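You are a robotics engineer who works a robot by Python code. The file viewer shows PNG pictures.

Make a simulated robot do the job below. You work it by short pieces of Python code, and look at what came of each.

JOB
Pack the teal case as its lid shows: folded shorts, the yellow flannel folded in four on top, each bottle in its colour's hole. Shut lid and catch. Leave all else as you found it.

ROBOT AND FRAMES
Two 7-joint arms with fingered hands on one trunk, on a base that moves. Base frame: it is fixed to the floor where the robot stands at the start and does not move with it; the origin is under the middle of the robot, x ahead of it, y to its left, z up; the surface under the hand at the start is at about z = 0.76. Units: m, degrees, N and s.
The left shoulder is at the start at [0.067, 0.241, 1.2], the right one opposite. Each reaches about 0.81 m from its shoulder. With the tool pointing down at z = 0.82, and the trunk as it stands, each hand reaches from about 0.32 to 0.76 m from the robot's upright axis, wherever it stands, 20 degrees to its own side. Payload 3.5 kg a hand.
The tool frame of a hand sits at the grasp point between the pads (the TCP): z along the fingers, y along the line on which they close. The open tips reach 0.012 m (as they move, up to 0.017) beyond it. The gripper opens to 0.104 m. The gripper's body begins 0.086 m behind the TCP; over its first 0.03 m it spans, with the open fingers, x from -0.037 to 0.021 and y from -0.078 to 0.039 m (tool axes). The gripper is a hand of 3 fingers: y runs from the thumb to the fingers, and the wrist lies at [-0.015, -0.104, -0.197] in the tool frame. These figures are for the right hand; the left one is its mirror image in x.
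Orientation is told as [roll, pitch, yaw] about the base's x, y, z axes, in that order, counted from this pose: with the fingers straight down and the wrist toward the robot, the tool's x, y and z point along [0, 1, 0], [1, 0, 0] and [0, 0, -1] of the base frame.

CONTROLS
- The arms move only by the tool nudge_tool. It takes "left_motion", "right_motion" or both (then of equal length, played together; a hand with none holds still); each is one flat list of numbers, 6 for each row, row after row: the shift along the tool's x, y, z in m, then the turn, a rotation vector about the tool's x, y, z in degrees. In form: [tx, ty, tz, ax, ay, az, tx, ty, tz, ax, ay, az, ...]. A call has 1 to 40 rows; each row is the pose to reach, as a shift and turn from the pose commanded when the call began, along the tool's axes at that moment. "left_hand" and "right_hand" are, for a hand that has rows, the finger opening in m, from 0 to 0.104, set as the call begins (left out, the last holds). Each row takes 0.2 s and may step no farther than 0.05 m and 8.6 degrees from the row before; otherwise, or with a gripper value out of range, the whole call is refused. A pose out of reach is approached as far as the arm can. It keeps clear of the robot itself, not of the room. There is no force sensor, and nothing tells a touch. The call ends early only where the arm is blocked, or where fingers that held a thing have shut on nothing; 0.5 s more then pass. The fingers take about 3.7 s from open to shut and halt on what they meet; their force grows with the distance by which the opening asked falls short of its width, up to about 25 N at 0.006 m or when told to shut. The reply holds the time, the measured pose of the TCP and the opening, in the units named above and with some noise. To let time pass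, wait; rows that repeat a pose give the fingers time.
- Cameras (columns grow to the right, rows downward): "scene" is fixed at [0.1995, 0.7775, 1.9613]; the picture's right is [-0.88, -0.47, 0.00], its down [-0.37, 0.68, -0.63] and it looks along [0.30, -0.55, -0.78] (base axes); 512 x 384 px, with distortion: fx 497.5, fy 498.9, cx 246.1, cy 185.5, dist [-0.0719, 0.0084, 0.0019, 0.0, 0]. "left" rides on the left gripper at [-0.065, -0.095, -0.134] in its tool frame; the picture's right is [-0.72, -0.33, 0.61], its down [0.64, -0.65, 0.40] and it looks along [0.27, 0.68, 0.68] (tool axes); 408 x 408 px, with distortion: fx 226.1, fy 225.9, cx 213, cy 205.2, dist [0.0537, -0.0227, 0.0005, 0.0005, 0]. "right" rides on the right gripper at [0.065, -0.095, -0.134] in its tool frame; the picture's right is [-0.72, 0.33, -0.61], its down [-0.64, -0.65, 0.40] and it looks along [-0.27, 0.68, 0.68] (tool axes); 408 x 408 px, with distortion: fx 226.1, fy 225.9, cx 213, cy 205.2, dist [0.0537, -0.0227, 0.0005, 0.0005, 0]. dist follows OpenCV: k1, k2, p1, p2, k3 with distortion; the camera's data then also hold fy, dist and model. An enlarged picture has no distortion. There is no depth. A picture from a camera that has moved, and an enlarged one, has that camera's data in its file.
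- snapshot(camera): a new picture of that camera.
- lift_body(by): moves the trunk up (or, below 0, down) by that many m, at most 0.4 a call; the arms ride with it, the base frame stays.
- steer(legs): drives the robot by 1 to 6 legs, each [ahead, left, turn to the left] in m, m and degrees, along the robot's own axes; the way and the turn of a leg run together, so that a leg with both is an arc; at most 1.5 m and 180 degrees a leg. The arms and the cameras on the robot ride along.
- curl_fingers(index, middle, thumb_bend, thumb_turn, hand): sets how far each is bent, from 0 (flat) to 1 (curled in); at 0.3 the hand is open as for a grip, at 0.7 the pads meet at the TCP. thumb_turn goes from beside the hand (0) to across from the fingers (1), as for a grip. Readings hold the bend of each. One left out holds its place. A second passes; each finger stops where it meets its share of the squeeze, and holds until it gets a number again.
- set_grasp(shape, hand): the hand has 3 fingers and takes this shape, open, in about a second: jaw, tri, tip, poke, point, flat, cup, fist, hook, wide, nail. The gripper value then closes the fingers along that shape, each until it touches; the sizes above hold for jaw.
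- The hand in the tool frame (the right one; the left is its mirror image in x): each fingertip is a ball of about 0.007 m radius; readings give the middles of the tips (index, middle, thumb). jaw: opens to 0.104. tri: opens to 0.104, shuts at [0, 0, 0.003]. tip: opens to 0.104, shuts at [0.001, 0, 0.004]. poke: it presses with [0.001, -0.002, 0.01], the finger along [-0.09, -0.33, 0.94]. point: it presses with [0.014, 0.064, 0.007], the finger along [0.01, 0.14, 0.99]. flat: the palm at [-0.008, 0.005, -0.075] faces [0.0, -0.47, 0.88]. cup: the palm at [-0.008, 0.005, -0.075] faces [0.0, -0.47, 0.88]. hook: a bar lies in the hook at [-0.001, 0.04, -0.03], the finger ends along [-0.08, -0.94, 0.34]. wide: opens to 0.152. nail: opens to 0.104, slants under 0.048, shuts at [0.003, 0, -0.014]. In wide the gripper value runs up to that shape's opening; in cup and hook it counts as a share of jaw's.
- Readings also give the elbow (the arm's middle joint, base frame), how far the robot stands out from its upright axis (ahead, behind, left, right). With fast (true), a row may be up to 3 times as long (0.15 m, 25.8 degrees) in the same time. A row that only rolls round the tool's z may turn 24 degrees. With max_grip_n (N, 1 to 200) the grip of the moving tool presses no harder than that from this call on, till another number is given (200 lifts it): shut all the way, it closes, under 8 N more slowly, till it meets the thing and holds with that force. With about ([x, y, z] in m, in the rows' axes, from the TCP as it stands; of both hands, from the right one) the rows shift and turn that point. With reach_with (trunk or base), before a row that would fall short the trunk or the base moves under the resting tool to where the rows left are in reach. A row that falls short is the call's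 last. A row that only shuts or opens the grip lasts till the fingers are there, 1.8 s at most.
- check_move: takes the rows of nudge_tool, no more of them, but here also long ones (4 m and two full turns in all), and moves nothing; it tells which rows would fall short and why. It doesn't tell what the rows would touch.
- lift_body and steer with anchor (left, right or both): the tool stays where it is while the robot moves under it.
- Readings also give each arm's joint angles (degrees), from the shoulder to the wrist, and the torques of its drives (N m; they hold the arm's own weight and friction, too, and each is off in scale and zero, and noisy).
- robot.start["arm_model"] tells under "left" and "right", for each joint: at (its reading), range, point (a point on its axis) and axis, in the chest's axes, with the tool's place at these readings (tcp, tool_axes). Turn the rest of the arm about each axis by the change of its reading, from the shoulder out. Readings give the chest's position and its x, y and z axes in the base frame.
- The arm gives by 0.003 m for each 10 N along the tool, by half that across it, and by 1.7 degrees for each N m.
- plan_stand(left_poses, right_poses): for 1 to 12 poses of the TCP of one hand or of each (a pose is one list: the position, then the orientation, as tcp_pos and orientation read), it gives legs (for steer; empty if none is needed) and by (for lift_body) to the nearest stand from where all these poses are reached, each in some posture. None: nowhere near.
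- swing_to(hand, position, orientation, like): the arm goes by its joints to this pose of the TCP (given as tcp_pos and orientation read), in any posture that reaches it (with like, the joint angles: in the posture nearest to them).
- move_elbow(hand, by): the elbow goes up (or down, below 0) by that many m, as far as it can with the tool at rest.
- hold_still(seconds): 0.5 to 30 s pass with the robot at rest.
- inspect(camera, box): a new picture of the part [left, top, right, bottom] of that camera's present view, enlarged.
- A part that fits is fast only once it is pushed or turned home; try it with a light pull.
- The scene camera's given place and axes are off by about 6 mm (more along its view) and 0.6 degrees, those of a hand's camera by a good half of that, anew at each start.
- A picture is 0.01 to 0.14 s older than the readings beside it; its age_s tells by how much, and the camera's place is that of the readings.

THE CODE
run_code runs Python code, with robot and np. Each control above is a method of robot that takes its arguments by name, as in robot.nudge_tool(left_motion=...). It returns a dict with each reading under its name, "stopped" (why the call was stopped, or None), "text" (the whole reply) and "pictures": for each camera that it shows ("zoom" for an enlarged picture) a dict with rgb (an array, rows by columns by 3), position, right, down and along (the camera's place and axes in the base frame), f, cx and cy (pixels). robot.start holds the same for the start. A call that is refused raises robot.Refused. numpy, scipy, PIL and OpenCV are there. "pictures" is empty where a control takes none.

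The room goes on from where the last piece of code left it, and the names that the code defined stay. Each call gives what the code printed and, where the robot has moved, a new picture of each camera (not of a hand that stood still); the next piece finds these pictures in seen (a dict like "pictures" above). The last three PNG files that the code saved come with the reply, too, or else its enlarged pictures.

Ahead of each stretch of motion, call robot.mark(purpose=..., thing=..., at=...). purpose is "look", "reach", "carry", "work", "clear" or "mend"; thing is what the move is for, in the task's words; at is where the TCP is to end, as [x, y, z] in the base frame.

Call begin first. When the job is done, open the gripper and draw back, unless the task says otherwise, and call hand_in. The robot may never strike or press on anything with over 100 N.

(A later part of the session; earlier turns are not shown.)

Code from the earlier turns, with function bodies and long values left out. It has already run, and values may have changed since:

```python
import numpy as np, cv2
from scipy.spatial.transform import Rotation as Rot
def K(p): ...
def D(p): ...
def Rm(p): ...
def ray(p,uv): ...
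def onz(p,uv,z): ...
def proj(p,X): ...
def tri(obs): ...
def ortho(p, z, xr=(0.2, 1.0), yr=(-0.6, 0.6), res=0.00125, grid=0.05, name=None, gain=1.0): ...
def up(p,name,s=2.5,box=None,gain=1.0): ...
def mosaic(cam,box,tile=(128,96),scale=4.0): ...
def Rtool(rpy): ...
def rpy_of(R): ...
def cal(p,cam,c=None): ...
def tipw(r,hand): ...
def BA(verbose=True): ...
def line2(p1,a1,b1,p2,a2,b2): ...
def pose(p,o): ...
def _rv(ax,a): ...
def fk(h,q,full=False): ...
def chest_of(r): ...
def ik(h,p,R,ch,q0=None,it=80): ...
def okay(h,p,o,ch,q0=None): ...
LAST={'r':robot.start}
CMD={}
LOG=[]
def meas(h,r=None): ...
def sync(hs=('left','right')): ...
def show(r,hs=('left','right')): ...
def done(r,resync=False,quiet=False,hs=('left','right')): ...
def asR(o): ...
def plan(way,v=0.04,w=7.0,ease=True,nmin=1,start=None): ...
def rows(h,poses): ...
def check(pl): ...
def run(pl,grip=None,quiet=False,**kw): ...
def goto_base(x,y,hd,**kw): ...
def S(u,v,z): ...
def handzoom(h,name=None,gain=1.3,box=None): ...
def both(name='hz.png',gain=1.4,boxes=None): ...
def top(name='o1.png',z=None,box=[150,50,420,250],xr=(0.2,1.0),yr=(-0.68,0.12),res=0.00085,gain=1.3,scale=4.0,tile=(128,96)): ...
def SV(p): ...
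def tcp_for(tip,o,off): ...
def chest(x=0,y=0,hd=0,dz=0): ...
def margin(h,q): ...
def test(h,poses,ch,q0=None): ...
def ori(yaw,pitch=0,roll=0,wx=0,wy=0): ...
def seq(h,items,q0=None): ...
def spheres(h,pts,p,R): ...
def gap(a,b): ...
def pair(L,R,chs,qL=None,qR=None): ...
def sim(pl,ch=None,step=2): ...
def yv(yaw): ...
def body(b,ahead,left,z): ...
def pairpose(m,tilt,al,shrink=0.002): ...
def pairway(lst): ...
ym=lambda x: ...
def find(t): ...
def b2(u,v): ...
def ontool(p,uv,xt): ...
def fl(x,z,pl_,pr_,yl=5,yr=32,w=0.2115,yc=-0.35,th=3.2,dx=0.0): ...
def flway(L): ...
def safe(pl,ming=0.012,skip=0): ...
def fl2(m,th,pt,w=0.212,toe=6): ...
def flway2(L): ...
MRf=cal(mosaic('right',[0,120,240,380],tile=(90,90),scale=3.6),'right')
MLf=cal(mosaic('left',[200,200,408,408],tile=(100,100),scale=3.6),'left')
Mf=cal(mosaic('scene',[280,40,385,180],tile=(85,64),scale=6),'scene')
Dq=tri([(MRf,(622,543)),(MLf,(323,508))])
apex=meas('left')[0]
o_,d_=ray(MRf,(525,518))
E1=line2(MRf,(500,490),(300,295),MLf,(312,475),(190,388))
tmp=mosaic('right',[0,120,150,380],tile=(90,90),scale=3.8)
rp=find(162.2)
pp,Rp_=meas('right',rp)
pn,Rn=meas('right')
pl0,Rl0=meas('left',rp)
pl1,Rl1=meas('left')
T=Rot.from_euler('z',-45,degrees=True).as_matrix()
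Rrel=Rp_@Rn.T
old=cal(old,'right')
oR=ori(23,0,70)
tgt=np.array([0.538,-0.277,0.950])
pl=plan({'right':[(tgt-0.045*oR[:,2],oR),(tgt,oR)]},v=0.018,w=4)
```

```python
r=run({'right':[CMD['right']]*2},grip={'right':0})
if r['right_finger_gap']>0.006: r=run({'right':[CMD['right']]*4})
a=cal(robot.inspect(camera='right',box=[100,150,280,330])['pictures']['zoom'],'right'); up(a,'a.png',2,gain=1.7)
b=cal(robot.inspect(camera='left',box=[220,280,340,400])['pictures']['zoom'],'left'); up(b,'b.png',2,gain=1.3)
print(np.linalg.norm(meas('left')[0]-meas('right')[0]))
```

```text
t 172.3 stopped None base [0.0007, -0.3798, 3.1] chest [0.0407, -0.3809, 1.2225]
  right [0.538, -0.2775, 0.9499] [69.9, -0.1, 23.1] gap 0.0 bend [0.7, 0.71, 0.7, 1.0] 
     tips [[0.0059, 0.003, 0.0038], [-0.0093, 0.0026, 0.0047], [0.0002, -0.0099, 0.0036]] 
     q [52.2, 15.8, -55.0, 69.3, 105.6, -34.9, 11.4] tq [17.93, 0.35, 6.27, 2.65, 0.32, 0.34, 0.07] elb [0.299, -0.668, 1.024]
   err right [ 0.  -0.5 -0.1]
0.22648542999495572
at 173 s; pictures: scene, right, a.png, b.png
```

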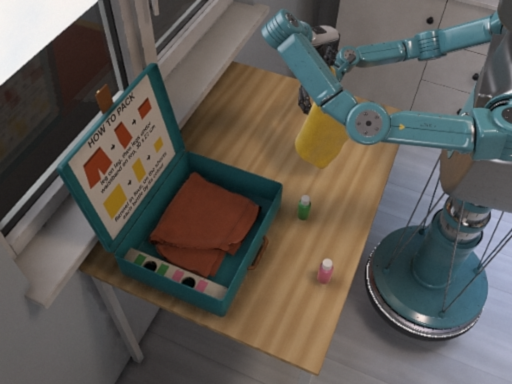

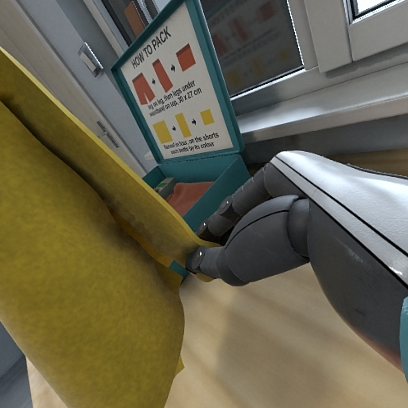

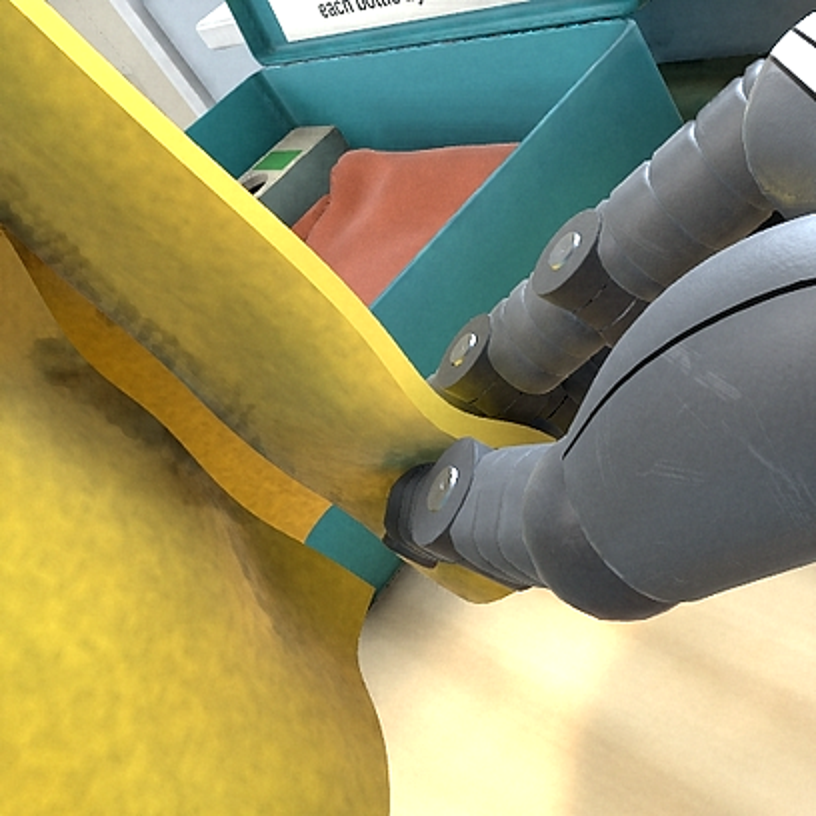

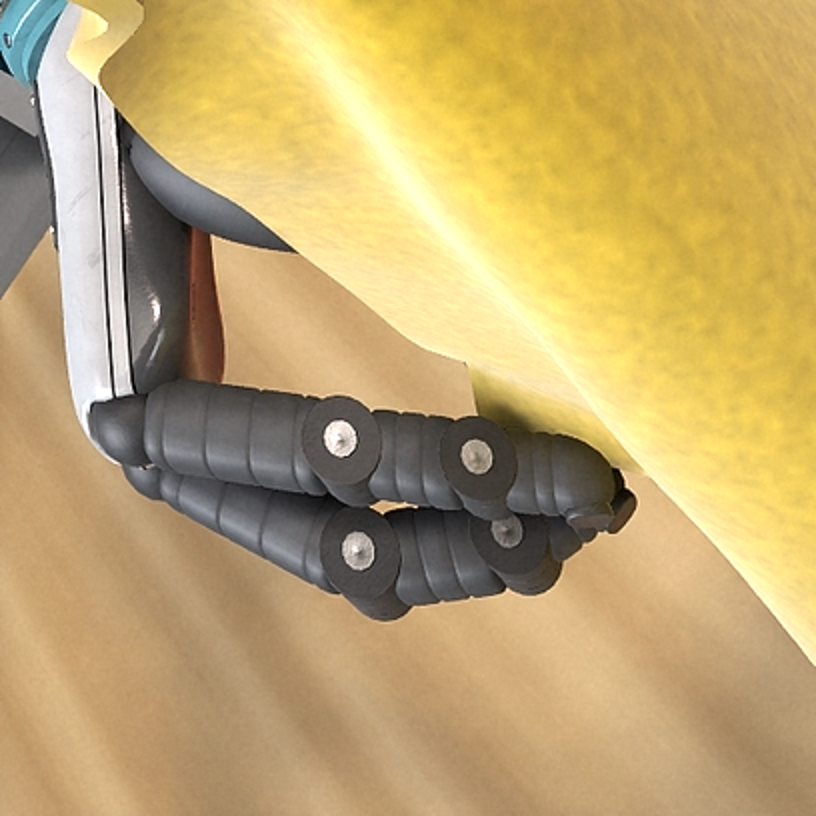

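```python
robot.mark(purpose='work',thing='yellow flannel',at=[0.485,-0.46,1.10])
pL0=CMD['left'][0]; wayL=[];wayR=[]
for t in (0.33,0.66,1.0):
    pl_=pL0+(np.array([0.47,-0.245,1.10])-pL0)*t
    el=np.radians(-76*(1-t)); az=np.radians(-45+(-87+45)*min(1,t*1.6)); w=0.2265+(0.212-0.2265)*min(1,t*2)
    wayL.append((pl_,ori(-113-5*t,-18+6*t)))
    wayR.append((pl_+w*np.array([np.cos(el)*np.cos(az),np.cos(el)*np.sin(az),np.sin(el)]),ori(23-15*t,-18*t,70*(1-t)+5*t)))
pl=plan({'left':wayL,'right':wayR},v=0.022,w=5)
print(np.round([np.linalg.norm(a[0]-b[0]) for a,b in zip(pl['left'],pl['right'])],3))
if safe(pl):
    r=run(pl)
```

```text
[0.225 0.222 0.219 0.218 0.217 0.217 0.215 0.214 0.213 0.213 0.212 0.211
 0.211 0.211 0.212 0.212 0.212]
min gap 0.155 at 16 elbow z min {'left': np.float64(1.156), 'right': np.float64(1.029)}
17 rows: every row is in reach
left fingertips at the last pose, as now bent (base frame): [[0.462, -0.247, 1.096], [0.481, -0.247, 1.099], [0.47, -0.233, 1.094]]
right fingertips at the last pose, as now bent (base frame): [[0.484, -0.45, 1.098], [0.486, -0.463, 1.097], [0.473, -0.457, 1.093]]
t 176.5 stopped None base [0.0007, -0.3798, 3.1] chest [0.0405, -0.3808, 1.223]
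  left [0.4702, -0.2452, 1.1007] [0.0, -12.4, -117.7] gap 0.0 bend [0.67, 0.73, 0.7, 0.99] 
     tips [[-0.0054, 0.005, 0.0052], [0.0107, -0.0023, 0.0013], [-0.0054, -0.0105, 0.0036]] 
     q [81.1, 26.0, -49.8, 71.1, 115.0, -103.6, -68.2] tq [20.47, 2.32, 2.99, 2.03, 0.28, -0.15, -0.01] elb [0.317, -0.013, 1.164]
  right [0.4813, -0.4564, 1.0998] [5.0, -18.2, 8.1] gap 0.0 bend [0.7, 0.71, 0.7, 1.0] 
     tips [[0.0059, 0.003, 0.0038], [-0.0085, 0.0022, 0.0041], [0.0002, -0.0099, 0.0036]] 
     q [81.1, 39.0, -66.2, 134.3, 36.0, -94.7, 76.8] tq [15.4, 1.65, 7.73, -0.58, -0.99, -0.12, 0.03] elb [0.326, -0.777, 1.165]
   err left [ 0.2 -0.2  0.7]
   err right [ 0.2  0.3 -0.2]
at 177 s; pictures: scene, right, left
```

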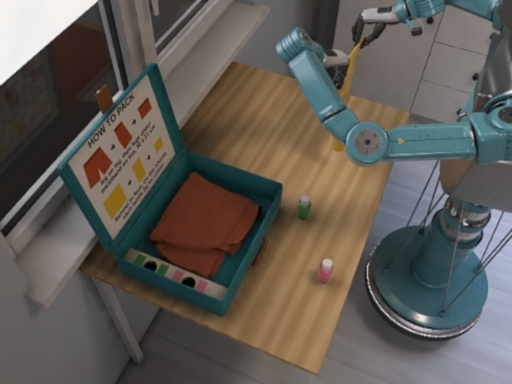

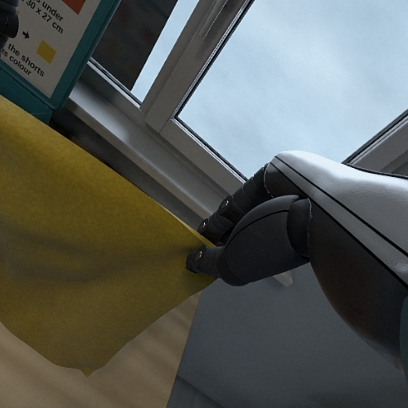

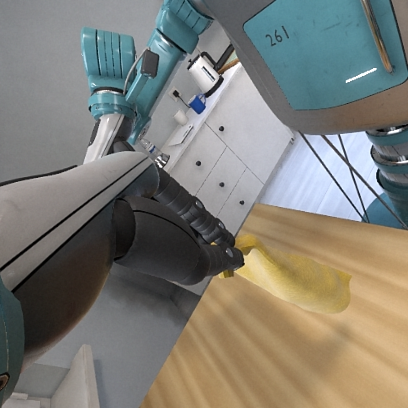

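```python
MRf=cal(mosaic('right',[0,0,260,408],tile=(130,130),scale=2.4),'right'); up(MRf,'mr.png',1,gain=1.6)
MLf=cal(mosaic('left',[180,120,408,408],tile=(120,120),scale=2.8),'left'); up(MLf,'ml.png',1,gain=1.5)
Mf=cal(mosaic('scene',[280,20,400,200],tile=(85,64),scale=5),'scene'); up(Mf,'c.png',1,gain=1.5)
```

```text
at 178 s; pictures: mr.png, ml.png, c.png
```

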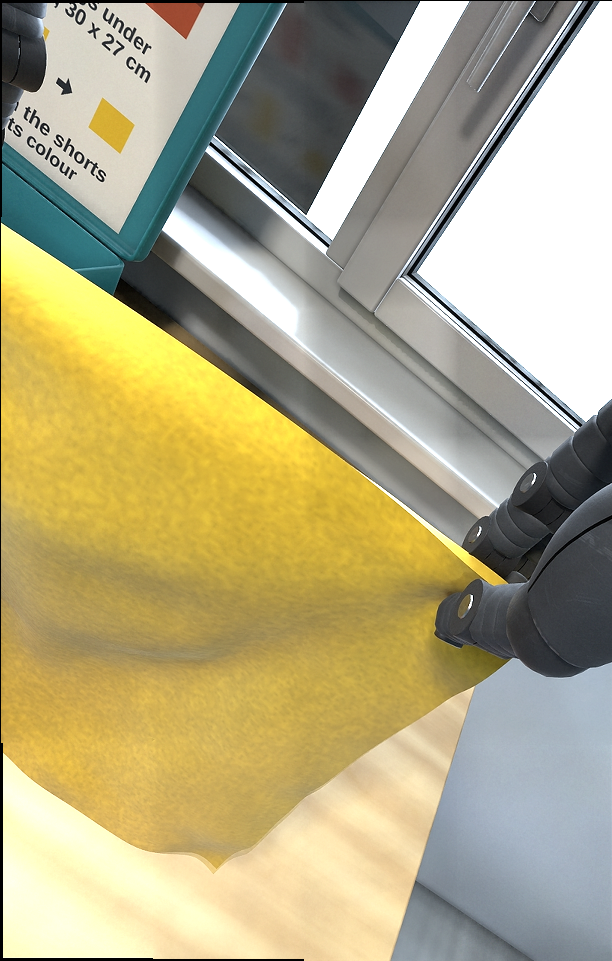

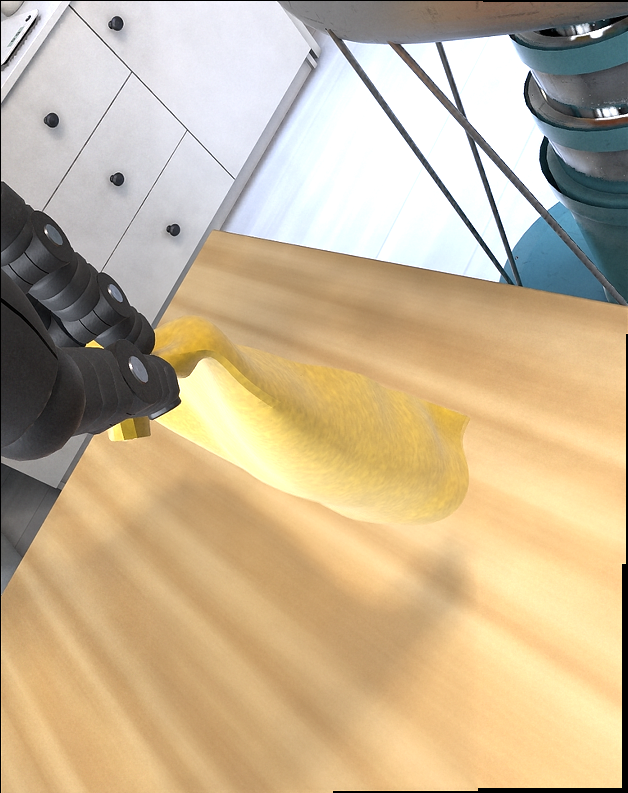

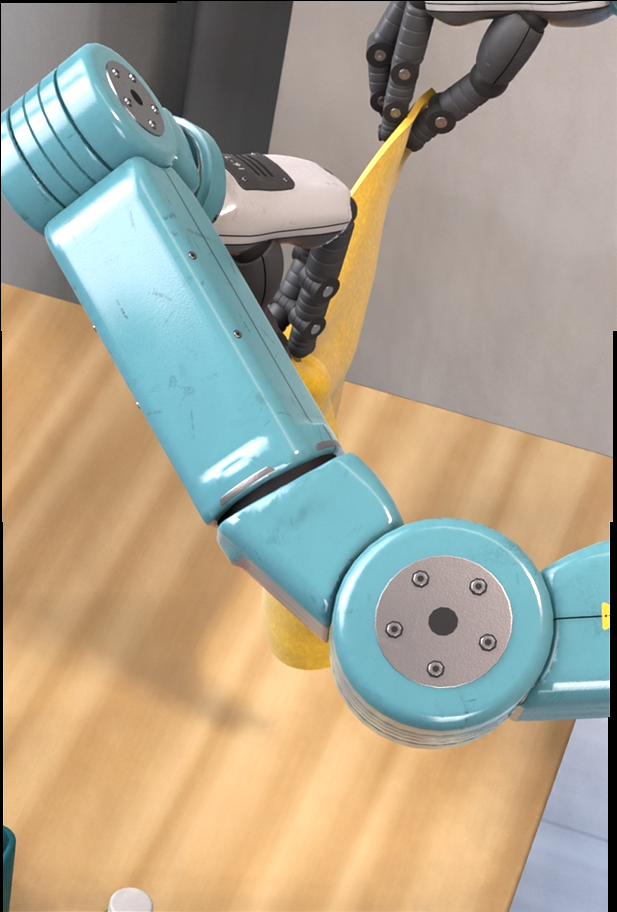

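```python
apex=meas('left')[0]
for name,uv in (('B',(468,418)),('B2',(465,450)),('bulge',(420,521))):
    for z in (0.84,0.85,0.86): X=onz(MLf,uv,z); print(name,X,round(np.linalg.norm(X-apex),3))
print('bulge',tri([(MLf,(440,515)),(Mf,(295,668))]))
for z in (0.84,0.85): print('A',onz(MRf,(215,873),z),'edge',onz(MRf,(140,848),z),onz(MRf,(2,755),z))
```

```text
B [ 0.3892 -0.2785  0.84  ] 0.275
B [ 0.3913 -0.2739  0.85  ] 0.264
B [ 0.3935 -0.2692  0.86  ] 0.254
B2 [ 0.406  -0.2722  0.84  ] 0.27
B2 [ 0.4078 -0.2677  0.85  ] 0.259
B2 [ 0.4095 -0.2633  0.86  ] 0.249
bulge [ 0.4512 -0.275   0.84  ] 0.263
bulge [ 0.4517 -0.2704  0.85  ] 0.253
bulge [ 0.4522 -0.2659  0.86  ] 0.242
bulge (array([ 0.4387, -0.275 ,  0.8294]), array([0.0042, 0.0042]))
A [ 0.4851 -0.4737  0.84  ] edge [ 0.4745 -0.434   0.84  ] [ 0.4711 -0.3515  0.84  ]
A [ 0.4812 -0.4724  0.85  ] edge [ 0.4709 -0.4338  0.85  ] [ 0.4675 -0.3536  0.85  ]
at 178 s; pictures: none, as the robot has not moved
```

```python
import inspect as _i
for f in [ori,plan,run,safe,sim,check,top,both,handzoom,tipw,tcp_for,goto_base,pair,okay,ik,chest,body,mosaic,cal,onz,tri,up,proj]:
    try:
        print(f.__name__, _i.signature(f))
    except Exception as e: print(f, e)
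print(CMD)
s=robot.snapshot(camera='scene')
from PIL import Image
Image.fromarray(s['pictures']['scene']['rgb']).resize((1024,768),Image.LANCZOS).save('s.png')
l=robot.snapshot(camera='left'); r=robot.snapshot(camera='right')
Image.fromarray(np.hstack([l['pictures']['left']['rgb'],r['pictures']['right']['rgb']])).resize((1428,714),Image.LANCZOS).save('h.png')
print(LAST['r']['text'])
```

```text
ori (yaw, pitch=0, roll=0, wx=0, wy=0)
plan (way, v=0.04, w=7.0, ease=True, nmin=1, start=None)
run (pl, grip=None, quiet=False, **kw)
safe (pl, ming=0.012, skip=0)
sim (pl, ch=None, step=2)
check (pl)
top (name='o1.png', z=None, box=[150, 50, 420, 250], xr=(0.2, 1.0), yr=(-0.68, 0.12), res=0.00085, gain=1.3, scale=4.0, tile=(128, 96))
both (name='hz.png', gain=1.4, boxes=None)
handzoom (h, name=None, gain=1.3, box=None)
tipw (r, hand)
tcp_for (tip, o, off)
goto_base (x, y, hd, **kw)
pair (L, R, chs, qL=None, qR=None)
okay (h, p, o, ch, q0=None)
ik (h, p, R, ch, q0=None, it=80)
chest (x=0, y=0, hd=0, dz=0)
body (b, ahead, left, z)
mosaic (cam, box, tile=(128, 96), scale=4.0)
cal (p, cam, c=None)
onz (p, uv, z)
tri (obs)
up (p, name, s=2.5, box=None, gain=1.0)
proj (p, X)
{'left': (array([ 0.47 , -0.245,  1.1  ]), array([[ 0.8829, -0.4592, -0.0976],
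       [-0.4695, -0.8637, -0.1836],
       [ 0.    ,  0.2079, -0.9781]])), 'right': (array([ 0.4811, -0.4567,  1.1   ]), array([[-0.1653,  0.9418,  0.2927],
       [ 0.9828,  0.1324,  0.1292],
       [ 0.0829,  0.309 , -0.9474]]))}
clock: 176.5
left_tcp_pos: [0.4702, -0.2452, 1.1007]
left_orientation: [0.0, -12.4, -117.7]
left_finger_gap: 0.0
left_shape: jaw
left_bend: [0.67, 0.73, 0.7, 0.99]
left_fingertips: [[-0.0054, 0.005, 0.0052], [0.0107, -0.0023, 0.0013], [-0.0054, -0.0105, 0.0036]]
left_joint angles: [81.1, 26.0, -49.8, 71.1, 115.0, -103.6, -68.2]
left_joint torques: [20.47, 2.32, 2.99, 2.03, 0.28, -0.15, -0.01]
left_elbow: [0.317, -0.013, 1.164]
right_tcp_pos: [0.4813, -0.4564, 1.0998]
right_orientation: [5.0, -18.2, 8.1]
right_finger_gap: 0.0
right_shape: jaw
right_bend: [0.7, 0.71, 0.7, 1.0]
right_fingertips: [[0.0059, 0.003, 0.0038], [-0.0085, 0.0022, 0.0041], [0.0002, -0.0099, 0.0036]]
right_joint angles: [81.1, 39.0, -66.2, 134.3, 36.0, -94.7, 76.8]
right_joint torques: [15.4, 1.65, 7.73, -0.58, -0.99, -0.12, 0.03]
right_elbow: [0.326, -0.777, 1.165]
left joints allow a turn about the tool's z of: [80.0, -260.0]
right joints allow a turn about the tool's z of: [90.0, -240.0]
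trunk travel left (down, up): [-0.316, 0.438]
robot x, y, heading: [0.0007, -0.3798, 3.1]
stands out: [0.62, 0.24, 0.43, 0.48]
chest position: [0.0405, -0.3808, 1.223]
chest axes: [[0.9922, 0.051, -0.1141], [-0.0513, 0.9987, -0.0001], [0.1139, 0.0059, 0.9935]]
at 180 s; pictures: s.png, h.png
```

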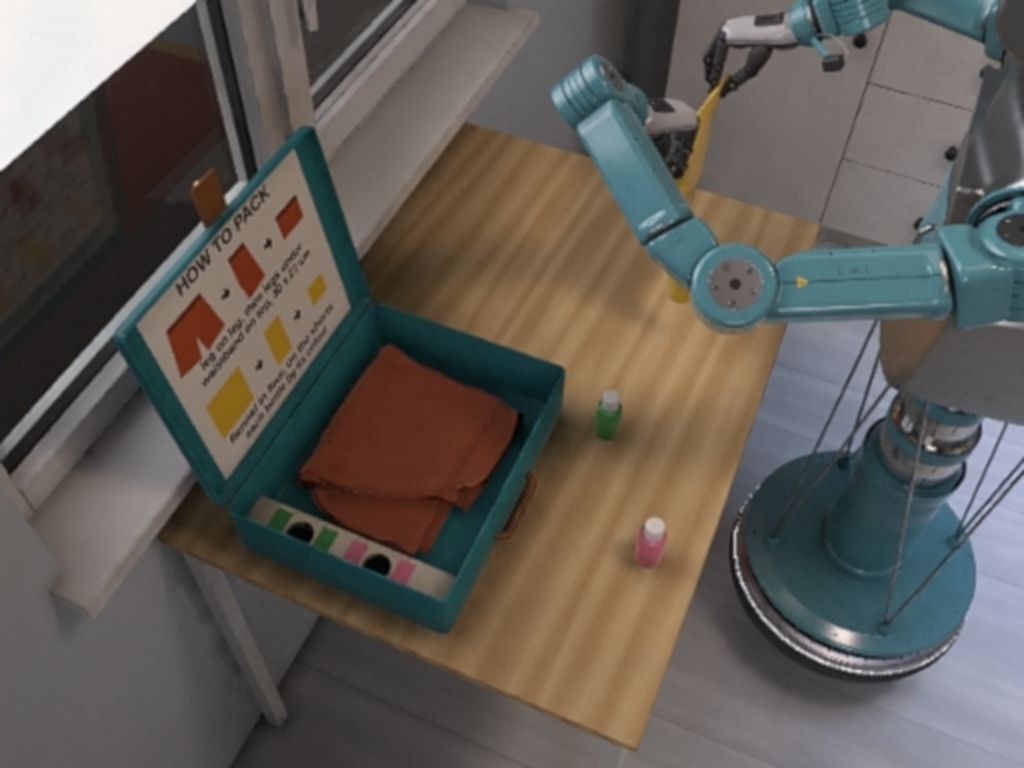

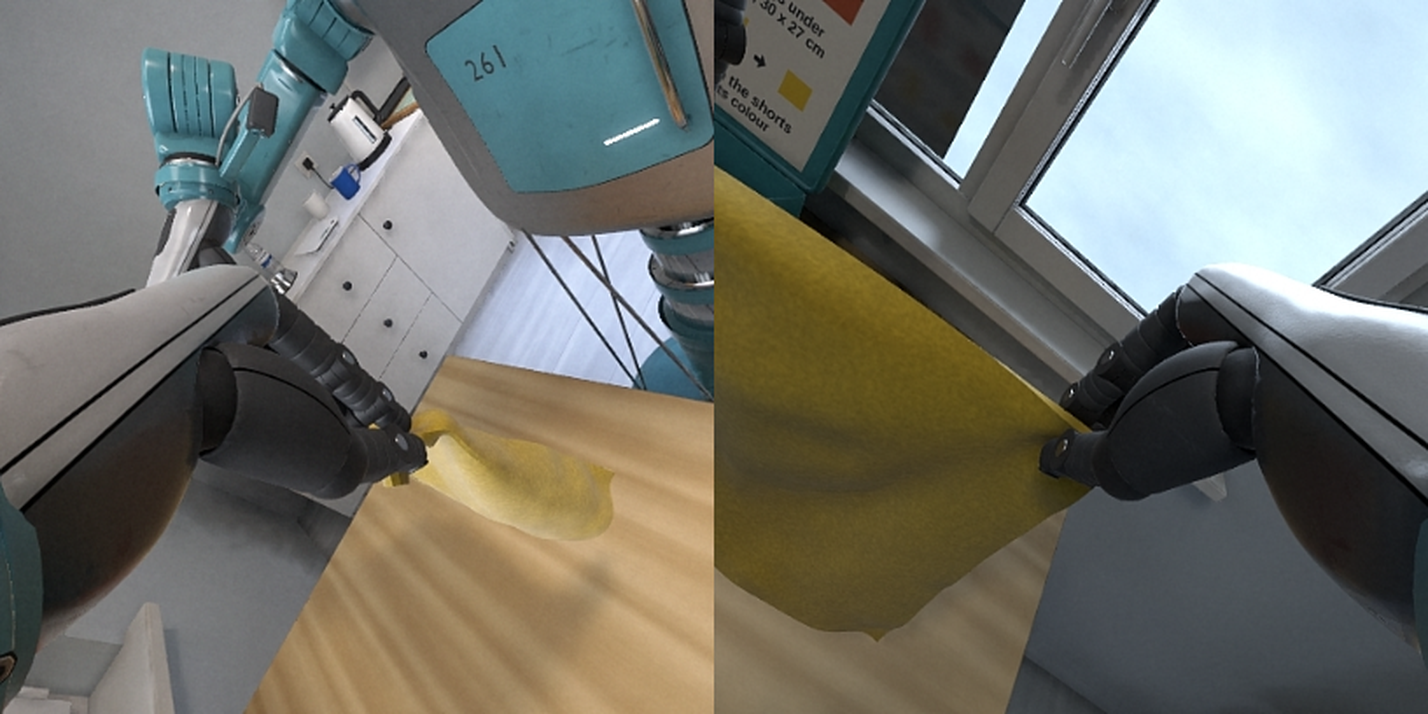

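```python
print(len(LOG), type(LOG[-1]))
for e in LOG[-22:]:
    try:
        print(e['clock'], np.round(e['left_tcp_pos'],3), e['left_orientation'], e['left_finger_gap'], '|', np.round(e['right_tcp_pos'],3), e['right_orientation'], e['right_finger_gap'])
    except Exception as ex:
        print(str(e)[:200])
sp=cal(s['pictures']['scene'],'scene')
for uv in [(470,125),(560,150),(700,190),(760,208),(820,225)]:
    print(uv, np.round(onz(sp,(uv[0]/2,uv[1]/2),0.76),3))
for uv in [(822,228),(900,245)]:
    print('floor',uv, np.round(onz(sp,(uv[0]/2,uv[1]/2),0.0),3))
both(gain=1.4,boxes={'left':[190,200,370,380],'right':[0,80,300,380]})
```

```text
60 <class 'dict'>
110.6 [0.426 0.105 0.798] [-0.2, 2.1, 5.9] 0.0 | [ 0.339 -0.044  0.776] [-0.2, -3.6, 68.0] 0.0
113.1 [0.423 0.106 0.867] [0.2, 0.0, 4.1] 0.0 | [ 0.35  -0.047  0.845] [0.1, -3.1, 60.0] 0.0
115.8 [0.411 0.118 1.   ] [0.1, -21.7, -0.1] 0.0 | [ 0.378 -0.064  1.   ] [0.0, -20.1, 42.0] 0.0
117.8 [0.412 0.118 1.119] [-0.2, -22.3, 0.0] 0.0 | [ 0.378 -0.064  1.119] [0.0, -19.9, 42.0] 0.0
121.1 [0.395 0.128 1.14 ] [0.5, -21.6, 4.8] 0.0 | [ 0.402 -0.084  1.14 ] [0.2, -20.1, 31.8] 0.0
123.8 [ 0.527 -0.247  1.141] [0.4, -21.6, 4.6] 0.0 | [ 0.534 -0.458  1.141] [0.2, -20.1, 31.6] 0.0
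128.9 [ 0.464 -0.248  0.897] [0.0, -3.2, 5.0] 0.0 | [ 0.476 -0.459  0.897] [0.0, -2.8, 32.0] 0.0
131.8 [ 0.537 -0.328  0.807] [-0.1, 5.0, 14.9] 0.046 | [ 0.535 -0.496  0.885] [0.0, 1.8, 41.8] 0.0
132.8 [ 0.536 -0.327  0.779] [-0.1, 5.0, 14.8] 0.046 | [ 0.535 -0.497  0.885] [0.0, 1.8, 41.8] 0.0
135.5 [ 0.515 -0.333  0.777] [-0.1, 5.0, 14.9] 0.0 | [ 0.535 -0.497  0.885] [0.0, 1.8, 41.8] 0.0
137.0 [ 0.512 -0.328  0.82 ] [0.2, 3.2, 14.9] 0.0 | [ 0.535 -0.497  0.885] [0.0, 1.8, 41.8] 0.0
138.8 [ 0.495 -0.325  0.815] [0.2, 0.3, 14.8] 0.0 | [ 0.444 -0.505  0.806] [-0.2, 0.2, 34.9] 0.0
143.0 [ 0.536 -0.258  0.85 ] [-0.2, 2.8, 36.7] 0.0467 | [ 0.589 -0.47   0.86 ] [1.9, -1.6, -7.7] 0.0448
145.3 [ 0.532 -0.244  0.803] [0.0, 2.5, 39.3] 0.0467 | [ 0.651 -0.441  0.803] [0.0, 2.4, 23.1] 0.0448
146.4 [ 0.531 -0.245  0.774] [0.3, 3.9, 39.3] 0.0467 | [ 0.651 -0.439  0.774] [0.0, 3.8, 23.1] 0.0448
151.0 [ 0.515 -0.258  0.775] [0.1, 3.9, 39.3] 0.0 | [ 0.631 -0.447  0.774] [-0.1, 3.9, 23.1] 0.0
155.3 [ 0.623 -0.244  1.081] [0.0, -21.7, 7.2] 0.0 | [ 0.637 -0.455  1.08 ] [0.0, -21.8, 0.9] 0.0
162.2 [ 0.56 -0.25  1.17] [0.2, -18.1, -68.0] 0.0 | [ 0.6   -0.501  0.96 ] [61.9, -5.0, 9.8] 0.058
166.3 [ 0.5   -0.239  1.17 ] [0.0, -18.1, -112.9] 0.0 | [ 0.578 -0.37   0.985] [69.8, -0.2, 34.9] 0.058
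169.6 [ 0.5  -0.24  1.17] [-0.1, -18.0, -112.8] 0.0 | [ 0.538 -0.277  0.95 ] [69.9, -0.1, 23.1] 0.058
172.3 [ 0.5  -0.24  1.17] [-0.1, -18.0, -112.8] 0.0 | [ 0.538 -0.278  0.95 ] [69.9, -0.1, 23.1] 0.0
176.5 [ 0.47  -0.245  1.101] [0.0, -12.4, -117.7] 0.0 | [ 0.481 -0.456  1.1  ] [5.0, -18.2, 8.1] 0.0
(470, 125) [ 0.973 -0.59   0.76 ]
(560, 150) [ 0.787 -0.604  0.76 ]
(700, 190) [ 0.513 -0.623  0.76 ]
(760, 208) [ 0.401 -0.63   0.76 ]
(820, 225) [ 0.293 -0.639  0.76 ]
floor (822, 228) [ 0.343 -1.525 -0.   ]
floor (900, 245) [ 0.124 -1.566  0.   ]
Traceback (most recent call last):
  File "code97", line 12, in <module>
    both(gain=1.4,boxes={'left':[190,200,370,380],'right':[0,80,300,380]})
    ~~~~^^^^^^^^^^^^^^^^^^^^^^^^^^^^^^^^^^^^^^^^^^^^^^^^^^^^^^^^^^^^^^^^^^
  File "code17", line 10, in both
    a=handzoom('left',box=boxes and boxes[0]); b=handzoom('right',box=boxes and boxes[1])
                                    ~~~~~^^^
KeyError: 0
at 180 s; pictures: none, as the robot has not moved
```

```python
_=both(gain=1.4,boxes=[[190,200,370,380],[0,80,300,380]])
z=robot.inspect(camera='scene',box=[300,20,420,160])
Image.fromarray(z['pictures']['zoom']['rgb']).resize((720,840),Image.LANCZOS).save('s.png')
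```

```text
at 180 s; pictures: hz.png, s.png
```

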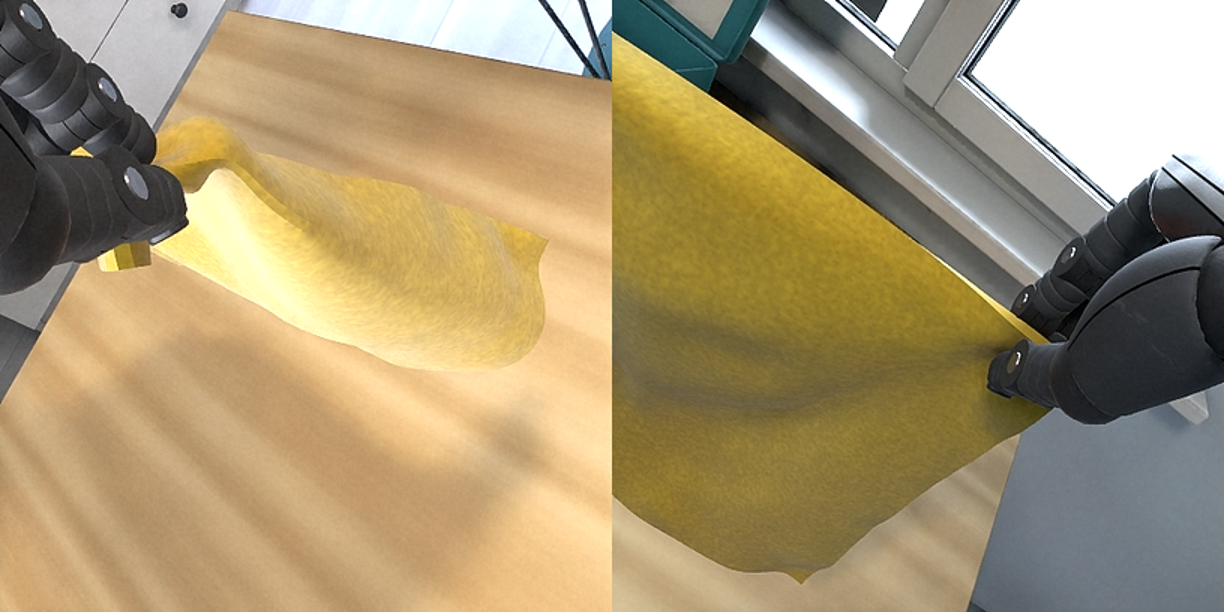

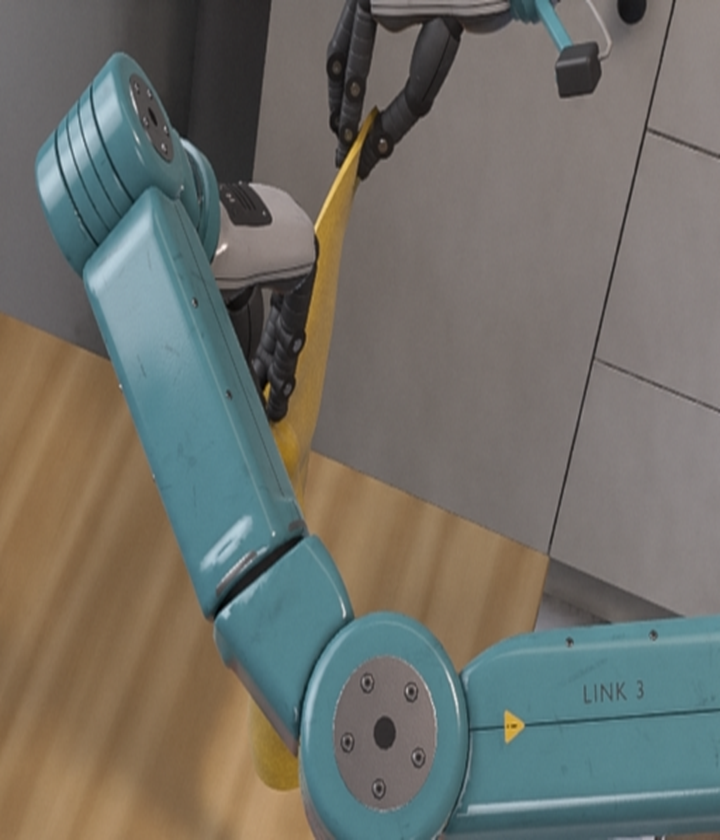

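```python
print(np.round(ori(-180,wx=-45),2)); print(np.round(ori(-90,-45),2)); print(np.round(ori(-90,wx=-45),2))
r=LAST['r']
qL=np.array(r['left_joint angles']); qR=np.array(r['right_joint angles'])
am=robot.start['arm_model']
print([j['range'] for j in am['left']['joints']] if 'joints' in am['left'] else am['left'].keys())
ch=chest(0,0,0,0.02)
print(ik('left',np.array([0.47,0.13,1.1]),ori(-121,-12),ch,qL))
print(okay('left',np.array([0.47,0.13,1.1]),ori(-121,-12),ch,qL))
import dis
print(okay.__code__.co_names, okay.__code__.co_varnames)
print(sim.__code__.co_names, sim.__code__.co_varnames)
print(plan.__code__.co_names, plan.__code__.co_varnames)
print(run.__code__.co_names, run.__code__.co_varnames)
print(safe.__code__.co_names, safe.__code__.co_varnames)
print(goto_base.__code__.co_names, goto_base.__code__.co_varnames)
```

```text
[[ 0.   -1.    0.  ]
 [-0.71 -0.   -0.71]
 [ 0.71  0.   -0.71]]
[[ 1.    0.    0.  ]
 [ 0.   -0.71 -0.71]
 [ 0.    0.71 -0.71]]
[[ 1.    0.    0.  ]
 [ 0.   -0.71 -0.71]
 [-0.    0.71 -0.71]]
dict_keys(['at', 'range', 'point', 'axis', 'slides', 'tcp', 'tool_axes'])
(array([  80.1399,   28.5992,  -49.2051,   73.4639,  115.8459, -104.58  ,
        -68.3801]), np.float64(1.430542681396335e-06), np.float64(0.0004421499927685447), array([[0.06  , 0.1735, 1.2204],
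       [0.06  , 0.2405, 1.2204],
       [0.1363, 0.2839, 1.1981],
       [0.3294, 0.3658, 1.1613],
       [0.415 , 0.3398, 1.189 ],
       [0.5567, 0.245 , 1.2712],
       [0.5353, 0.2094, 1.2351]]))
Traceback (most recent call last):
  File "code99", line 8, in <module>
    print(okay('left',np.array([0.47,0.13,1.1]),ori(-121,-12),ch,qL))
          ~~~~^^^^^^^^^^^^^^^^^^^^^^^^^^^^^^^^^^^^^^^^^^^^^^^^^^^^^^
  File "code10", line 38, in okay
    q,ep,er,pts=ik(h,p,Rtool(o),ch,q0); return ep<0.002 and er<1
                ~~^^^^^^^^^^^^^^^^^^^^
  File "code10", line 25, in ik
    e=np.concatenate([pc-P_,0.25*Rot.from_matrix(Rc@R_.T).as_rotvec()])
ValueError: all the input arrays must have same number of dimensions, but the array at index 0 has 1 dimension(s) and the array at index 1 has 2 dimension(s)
at 180 s; pictures: none, as the robot has not moved
```

```python
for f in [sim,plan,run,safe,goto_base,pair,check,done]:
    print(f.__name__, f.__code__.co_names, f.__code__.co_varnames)
print(am['left']['range']); print(am['right']['range'])
def ikpath(h,poses,ch,q0,n=6):
    q=np.array(q0,float); out=[]
    from scipy.spatial.transform import Slerp
    for (p0,R0),(p1,R1) in zip(poses[:-1],poses[1:]):
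        sl=Slerp([0,1],Rot.from_matrix([R0,R1]))
        worst=(0,0)
        for t in np.linspace(0,1,n+1)[1:]:
            q,ep,er,pts=ik(h,np.array(p0)*(1-t)+np.array(p1)*t,sl(t).as_matrix(),ch,q)
            worst=(max(worst[0],ep),max(worst[1],er))
        out.append((np.round(q).astype(int).tolist(),round(float(worst[0]),4),round(float(worst[1]),1),np.round(pts[3],2).tolist()))
    return out
for dz in [0.02,-0.08]:
  ch=chest(0,0,0,dz)
  for xe in [0.50,0.55,0.60]:
    for yw,tl in [(-165,30),(-165,50),(-150,45)]:
        P=[([0.47,0.11,1.1],ori(-121,-12)),([xe,0.11,1.03],ori(yw,wx=-tl)),([xe-0.158,0.11,0.885],ori(yw+10,wx=-tl)),([xe-0.02,0.11,0.785],ori(-95,wx=-40))]
        o=ikpath('left',P,ch,qL)
        print(dz,xe,yw,tl,[(a[1],a[2]) for a in o],o[0][0],o[1][0],o[2][0])
```

```text
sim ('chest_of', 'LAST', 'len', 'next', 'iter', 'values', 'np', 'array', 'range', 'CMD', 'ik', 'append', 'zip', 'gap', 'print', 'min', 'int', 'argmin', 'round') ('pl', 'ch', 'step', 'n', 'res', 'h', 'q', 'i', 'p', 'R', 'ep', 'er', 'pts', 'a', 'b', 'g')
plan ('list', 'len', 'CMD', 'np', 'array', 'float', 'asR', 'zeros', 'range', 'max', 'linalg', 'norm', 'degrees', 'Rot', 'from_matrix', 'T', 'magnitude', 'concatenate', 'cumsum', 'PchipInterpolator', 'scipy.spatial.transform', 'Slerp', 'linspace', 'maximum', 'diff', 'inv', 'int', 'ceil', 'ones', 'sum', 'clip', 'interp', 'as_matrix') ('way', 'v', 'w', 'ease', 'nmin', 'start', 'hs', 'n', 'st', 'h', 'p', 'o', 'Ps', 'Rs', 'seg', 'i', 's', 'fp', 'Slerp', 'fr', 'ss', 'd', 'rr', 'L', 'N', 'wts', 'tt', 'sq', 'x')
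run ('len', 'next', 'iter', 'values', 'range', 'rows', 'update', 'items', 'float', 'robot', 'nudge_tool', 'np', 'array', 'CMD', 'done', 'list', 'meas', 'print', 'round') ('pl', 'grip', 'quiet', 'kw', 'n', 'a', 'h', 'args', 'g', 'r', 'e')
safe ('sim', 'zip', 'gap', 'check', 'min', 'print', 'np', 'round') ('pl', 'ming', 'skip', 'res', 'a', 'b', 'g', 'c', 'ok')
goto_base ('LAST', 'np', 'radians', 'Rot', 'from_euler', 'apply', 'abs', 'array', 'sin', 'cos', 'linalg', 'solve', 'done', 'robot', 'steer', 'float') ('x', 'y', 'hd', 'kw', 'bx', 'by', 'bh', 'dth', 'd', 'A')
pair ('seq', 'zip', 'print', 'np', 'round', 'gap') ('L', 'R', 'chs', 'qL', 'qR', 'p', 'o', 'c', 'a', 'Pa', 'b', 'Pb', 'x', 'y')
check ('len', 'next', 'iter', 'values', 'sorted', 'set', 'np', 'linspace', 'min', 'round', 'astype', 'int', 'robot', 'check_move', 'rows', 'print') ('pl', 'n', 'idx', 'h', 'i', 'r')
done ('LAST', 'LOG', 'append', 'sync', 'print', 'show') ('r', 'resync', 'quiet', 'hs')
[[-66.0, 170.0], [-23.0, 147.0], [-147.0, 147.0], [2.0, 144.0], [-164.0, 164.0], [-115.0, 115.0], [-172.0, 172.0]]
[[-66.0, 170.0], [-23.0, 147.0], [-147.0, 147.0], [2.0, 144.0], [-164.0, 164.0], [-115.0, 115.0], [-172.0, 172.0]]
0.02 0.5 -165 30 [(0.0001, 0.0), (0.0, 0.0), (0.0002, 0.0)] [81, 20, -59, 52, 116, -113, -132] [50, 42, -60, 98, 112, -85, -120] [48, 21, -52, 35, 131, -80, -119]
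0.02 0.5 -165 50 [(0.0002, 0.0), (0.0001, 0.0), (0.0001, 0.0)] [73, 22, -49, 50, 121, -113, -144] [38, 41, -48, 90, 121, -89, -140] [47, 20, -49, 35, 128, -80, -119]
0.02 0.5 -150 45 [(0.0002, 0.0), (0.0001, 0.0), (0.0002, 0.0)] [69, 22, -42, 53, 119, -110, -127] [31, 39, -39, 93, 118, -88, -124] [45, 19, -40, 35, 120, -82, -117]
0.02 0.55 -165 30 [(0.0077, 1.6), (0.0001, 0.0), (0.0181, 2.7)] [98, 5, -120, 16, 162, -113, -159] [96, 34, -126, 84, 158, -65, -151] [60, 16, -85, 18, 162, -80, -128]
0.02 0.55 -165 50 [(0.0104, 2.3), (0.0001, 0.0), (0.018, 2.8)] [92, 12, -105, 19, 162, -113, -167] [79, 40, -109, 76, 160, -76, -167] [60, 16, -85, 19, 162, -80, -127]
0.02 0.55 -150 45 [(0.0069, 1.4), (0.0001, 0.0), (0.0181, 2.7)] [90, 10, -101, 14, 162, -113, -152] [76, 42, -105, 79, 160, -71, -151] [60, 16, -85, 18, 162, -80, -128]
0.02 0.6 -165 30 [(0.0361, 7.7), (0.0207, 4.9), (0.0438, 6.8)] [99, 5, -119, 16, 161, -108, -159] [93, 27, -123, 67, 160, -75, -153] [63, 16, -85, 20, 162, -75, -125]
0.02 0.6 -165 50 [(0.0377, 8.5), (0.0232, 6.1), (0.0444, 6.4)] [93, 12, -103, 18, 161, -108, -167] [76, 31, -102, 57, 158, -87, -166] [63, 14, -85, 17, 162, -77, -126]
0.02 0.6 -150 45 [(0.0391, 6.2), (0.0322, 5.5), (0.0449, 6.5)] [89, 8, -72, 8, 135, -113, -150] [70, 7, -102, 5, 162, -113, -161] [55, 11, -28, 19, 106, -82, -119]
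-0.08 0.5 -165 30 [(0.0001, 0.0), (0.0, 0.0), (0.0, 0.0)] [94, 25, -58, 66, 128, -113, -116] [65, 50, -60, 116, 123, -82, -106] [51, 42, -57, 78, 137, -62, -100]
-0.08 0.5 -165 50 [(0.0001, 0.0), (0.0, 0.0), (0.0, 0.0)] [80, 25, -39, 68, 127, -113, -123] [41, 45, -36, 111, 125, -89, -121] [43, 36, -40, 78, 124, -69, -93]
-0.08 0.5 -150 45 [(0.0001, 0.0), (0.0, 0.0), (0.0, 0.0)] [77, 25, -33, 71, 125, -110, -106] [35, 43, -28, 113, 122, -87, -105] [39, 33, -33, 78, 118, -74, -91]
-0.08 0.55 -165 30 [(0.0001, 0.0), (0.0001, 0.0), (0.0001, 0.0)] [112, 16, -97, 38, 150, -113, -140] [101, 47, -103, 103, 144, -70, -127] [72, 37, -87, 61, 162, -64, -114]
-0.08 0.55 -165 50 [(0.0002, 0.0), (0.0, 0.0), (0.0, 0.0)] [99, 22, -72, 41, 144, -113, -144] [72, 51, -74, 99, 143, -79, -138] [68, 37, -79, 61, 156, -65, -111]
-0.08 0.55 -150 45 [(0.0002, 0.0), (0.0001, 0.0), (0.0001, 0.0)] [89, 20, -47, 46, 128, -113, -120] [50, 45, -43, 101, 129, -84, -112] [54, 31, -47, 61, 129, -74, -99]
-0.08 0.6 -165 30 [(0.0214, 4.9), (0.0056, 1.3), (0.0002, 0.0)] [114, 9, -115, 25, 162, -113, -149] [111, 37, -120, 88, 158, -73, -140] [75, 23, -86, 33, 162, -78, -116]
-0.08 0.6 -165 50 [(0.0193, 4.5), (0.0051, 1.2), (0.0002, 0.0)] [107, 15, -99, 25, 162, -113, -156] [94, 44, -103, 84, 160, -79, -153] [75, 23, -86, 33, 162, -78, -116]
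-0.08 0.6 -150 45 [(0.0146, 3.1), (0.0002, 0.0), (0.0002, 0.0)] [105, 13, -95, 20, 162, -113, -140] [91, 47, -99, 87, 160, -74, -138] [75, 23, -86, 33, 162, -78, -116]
at 180 s; pictures: none, as the robot has not moved
```

```python
ch=chest(0,0,0,-0.06)
P=[([0.535,-0.102,1.02],ori(5,-14,5)),([0.377,-0.102,0.885],ori(5,-5,5)),([0.515,-0.102,0.79],ori(5,15,10))]
print(ikpath('right',P,ch,qR))
b=LAST['r']['robot x, y, heading']; print(b)
pl=plan({'left':[(body(b,0.52,0.110,1.085),ori(-162,wx=-42))],'right':[(body(b,0.52,-0.102,1.085),ori(8,-16,5))]},v=0.03,w=6)
print(len(pl['left']), safe(pl))
```

```text
[([71, 37, -79, 142, 29, -101, 88], 0.0242, 3.4, [0.31, -0.4, 1.02]), ([71, 35, -76, 101, 50, -72, 65], 0.0012, 0.2, [0.32, -0.39, 1.01])]
[0.0007, -0.3798, 3.1]
min gap 0.157 at 0 elbow z min {'left': np.float64(1.158), 'right': np.float64(1.161)}
11 rows: every row is in reach
left fingertips at the last pose, as now bent (base frame): [[0.507, -0.242, 1.079], [0.52, -0.249, 1.091], [0.523, -0.238, 1.077]]
right fingertips at the last pose, as now bent (base frame): [[0.528, -0.447, 1.083], [0.53, -0.46, 1.081], [0.517, -0.454, 1.079]]
11 True
at 180 s; pictures: scene
```

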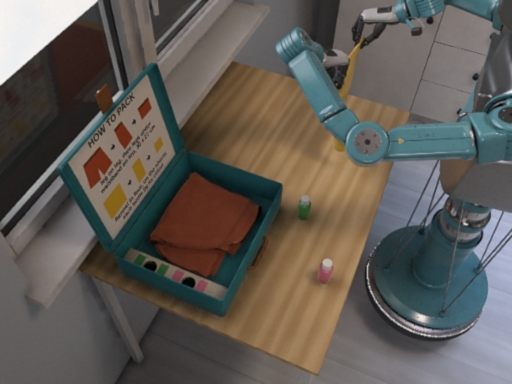

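```python
for dz in [-0.03,-0.06,-0.09]:
  ch=chest(0,0,0,dz)
  for xe in [0.52,0.54]:
    for pt,yw in [(0,5),(8,5),(8,-10),(15,5)]:
        P=[([0.52,-0.102,1.08+dz-0.02],ori(5,-16,5)),([xe,-0.102,1.02],ori(5,-12,5)),([xe-0.158,-0.102,0.885],ori(yw,pt,5)),([xe-0.02,-0.102,0.79],ori(5,18,10))]
        o=ikpath('right',P,ch,qR)
        print('R',dz,xe,pt,yw,[(a[1],a[2]) for a in o],o[1][0],o[2][0])
    P=[([0.52,0.11,1.08+dz-0.02],ori(-165,wx=-42)),([xe,0.11,1.02],ori(-165,wx=-42)),([xe-0.158,0.11,0.885],ori(-155,wx=-42)),([xe-0.02,0.11,0.785],ori(-95,wx=-40))]
    o=ikpath('left',P,ch,[81, 20, -59, 52, 116, -113, -132])
    print('L',dz,xe,[(a[1],a[2]) for a in o],o[0][0],o[2][0])
```

```text
R -0.03 0.52 0 5 [(0.0, 0.0), (0.0115, 1.5), (0.0001, 0.0)] [64, 40, -80, 142, 27, -98, 87] [66, 33, -76, 96, 51, -70, 62]
R -0.03 0.52 8 5 [(0.0, 0.0), (0.0, 0.0), (0.0, 0.0)] [65, 40, -76, 141, 38, -98, 86] [65, 33, -75, 96, 50, -71, 61]
R -0.03 0.52 8 -10 [(0.0, 0.0), (0.0, 0.0), (0.0001, 0.0)] [64, 35, -76, 141, 35, -110, 101] [65, 33, -75, 96, 50, -71, 62]
R -0.03 0.52 15 5 [(0.0, 0.0), (0.0, 0.0), (0.0, 0.0)] [67, 40, -73, 137, 47, -98, 84] [64, 33, -74, 96, 50, -71, 61]
L -0.03 0.52 [(0.0001, 0.0), (0.0001, 0.0), (0.0001, 0.0)] [85, 22, -58, 51, 125, -113, -137] [51, 30, -57, 54, 137, -72, -110]
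R -0.03 0.54 0 5 [(0.0001, 0.0), (0.0, 0.0), (0.0001, 0.0)] [64, 41, -79, 142, 27, -96, 86] [67, 31, -75, 91, 52, -69, 59]
R -0.03 0.54 8 5 [(0.0001, 0.0), (0.0, 0.0), (0.0, 0.0)] [66, 40, -75, 138, 39, -95, 84] [66, 31, -74, 91, 51, -70, 58]
R -0.03 0.54 8 -10 [(0.0001, 0.0), (0.0, 0.0), (0.0001, 0.0)] [65, 35, -75, 137, 36, -107, 98] [66, 31, -74, 91, 51, -70, 58]
R -0.03 0.54 15 5 [(0.0001, 0.0), (0.0, 0.0), (0.0, 0.0)] [68, 39, -73, 133, 48, -96, 81] [65, 31, -73, 91, 51, -70, 58]
L -0.03 0.54 [(0.0001, 0.1), (0.0, 0.0), (0.0002, 0.0)] [93, 18, -74, 37, 135, -113, -147] [61, 28, -74, 44, 152, -73, -117]
R -0.06 0.52 0 5 [(0.0001, 0.0), (0.0232, 3.7), (0.002, 0.3)] [72, 37, -78, 142, 37, -103, 89] [70, 35, -76, 102, 53, -74, 65]
R -0.06 0.52 8 5 [(0.0001, 0.0), (0.0074, 1.3), (0.0, 0.0)] [71, 38, -73, 142, 45, -103, 88] [68, 35, -72, 102, 51, -76, 63]
R -0.06 0.52 8 -10 [(0.0001, 0.0), (0.0054, 0.9), (0.0, 0.0)] [72, 33, -75, 142, 44, -113, 105] [70, 35, -76, 102, 53, -74, 65]
R -0.06 0.52 15 5 [(0.0001, 0.0), (0.0, 0.0), (0.0, 0.0)] [71, 38, -70, 140, 53, -103, 86] [67, 34, -71, 102, 51, -77, 63]
L -0.06 0.52 [(0.0001, 0.0), (0.0, 0.0), (0.0, 0.0)] [87, 24, -54, 56, 127, -113, -131] [51, 35, -55, 66, 135, -69, -103]
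R -0.06 0.54 0 5 [(0.0001, 0.0), (0.0117, 1.8), (0.0, 0.0)] [71, 39, -76, 142, 35, -101, 87] [70, 33, -73, 97, 53, -74, 61]
R -0.06 0.54 8 5 [(0.0001, 0.0), (0.0, 0.0), (0.0, 0.0)] [71, 40, -72, 141, 44, -101, 85] [69, 33, -71, 97, 52, -75, 60]
R -0.06 0.54 8 -10 [(0.0001, 0.0), (0.0, 0.0), (0.0001, 0.0)] [70, 34, -72, 141, 42, -112, 100] [69, 33, -72, 97, 53, -75, 60]
R -0.06 0.54 15 5 [(0.0001, 0.0), (0.0, 0.0), (0.0, 0.0)] [72, 39, -69, 136, 53, -100, 83] [68, 32, -71, 97, 52, -75, 60]
L -0.06 0.54 [(0.0001, 0.0), (0.0001, 0.0), (0.0, 0.0)] [95, 21, -68, 45, 134, -113, -139] [61, 34, -70, 58, 148, -68, -110]
R -0.09 0.52 0 5 [(0.0002, 0.0), (0.0307, 5.5), (0.0121, 2.1)] [81, 34, -75, 142, 47, -107, 92] [75, 37, -75, 107, 55, -78, 67]
R -0.09 0.52 8 5 [(0.0002, 0.0), (0.0146, 2.8), (0.0, 0.0)] [77, 35, -69, 142, 54, -107, 90] [71, 36, -71, 107, 54, -80, 65]
R -0.09 0.52 8 -10 [(0.0002, 0.0), (0.0124, 2.4), (0.0, 0.0)] [84, 32, -77, 142, 56, -113, 111] [78, 37, -79, 107, 57, -75, 69]
R -0.09 0.52 15 5 [(0.0002, 0.0), (0.0005, 0.1), (0.0, 0.0)] [76, 37, -65, 142, 59, -107, 89] [69, 35, -68, 107, 53, -82, 64]
L -0.09 0.52 [(0.0002, 0.1), (0.0, 0.0), (0.0, 0.0)] [91, 25, -53, 60, 129, -113, -125] [53, 40, -54, 75, 135, -65, -98]
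R -0.09 0.54 0 5 [(0.0, 0.0), (0.0201, 3.5), (0.0005, 0.1)] [78, 36, -72, 142, 44, -105, 88] [74, 35, -72, 102, 55, -78, 63]
R -0.09 0.54 8 5 [(0.0, 0.0), (0.004, 0.7), (0.0, 0.0)] [76, 37, -68, 142, 52, -105, 87] [71, 34, -69, 102, 54, -80, 62]
R -0.09 0.54 8 -10 [(0.0, 0.0), (0.0023, 0.4), (0.0, 0.0)] [81, 34, -73, 142, 52, -113, 107] [76, 35, -75, 102, 56, -77, 64]
R -0.09 0.54 15 5 [(0.0, 0.0), (0.0, 0.0), (0.0, 0.0)] [76, 37, -65, 139, 59, -105, 86] [71, 34, -68, 102, 54, -80, 61]
L -0.09 0.54 [(0.0001, 0.1), (0.0001, 0.0), (0.0, 0.0)] [98, 23, -65, 50, 135, -113, -133] [63, 39, -68, 68, 147, -64, -104]
at 180 s; pictures: none, as the robot has not moved
```

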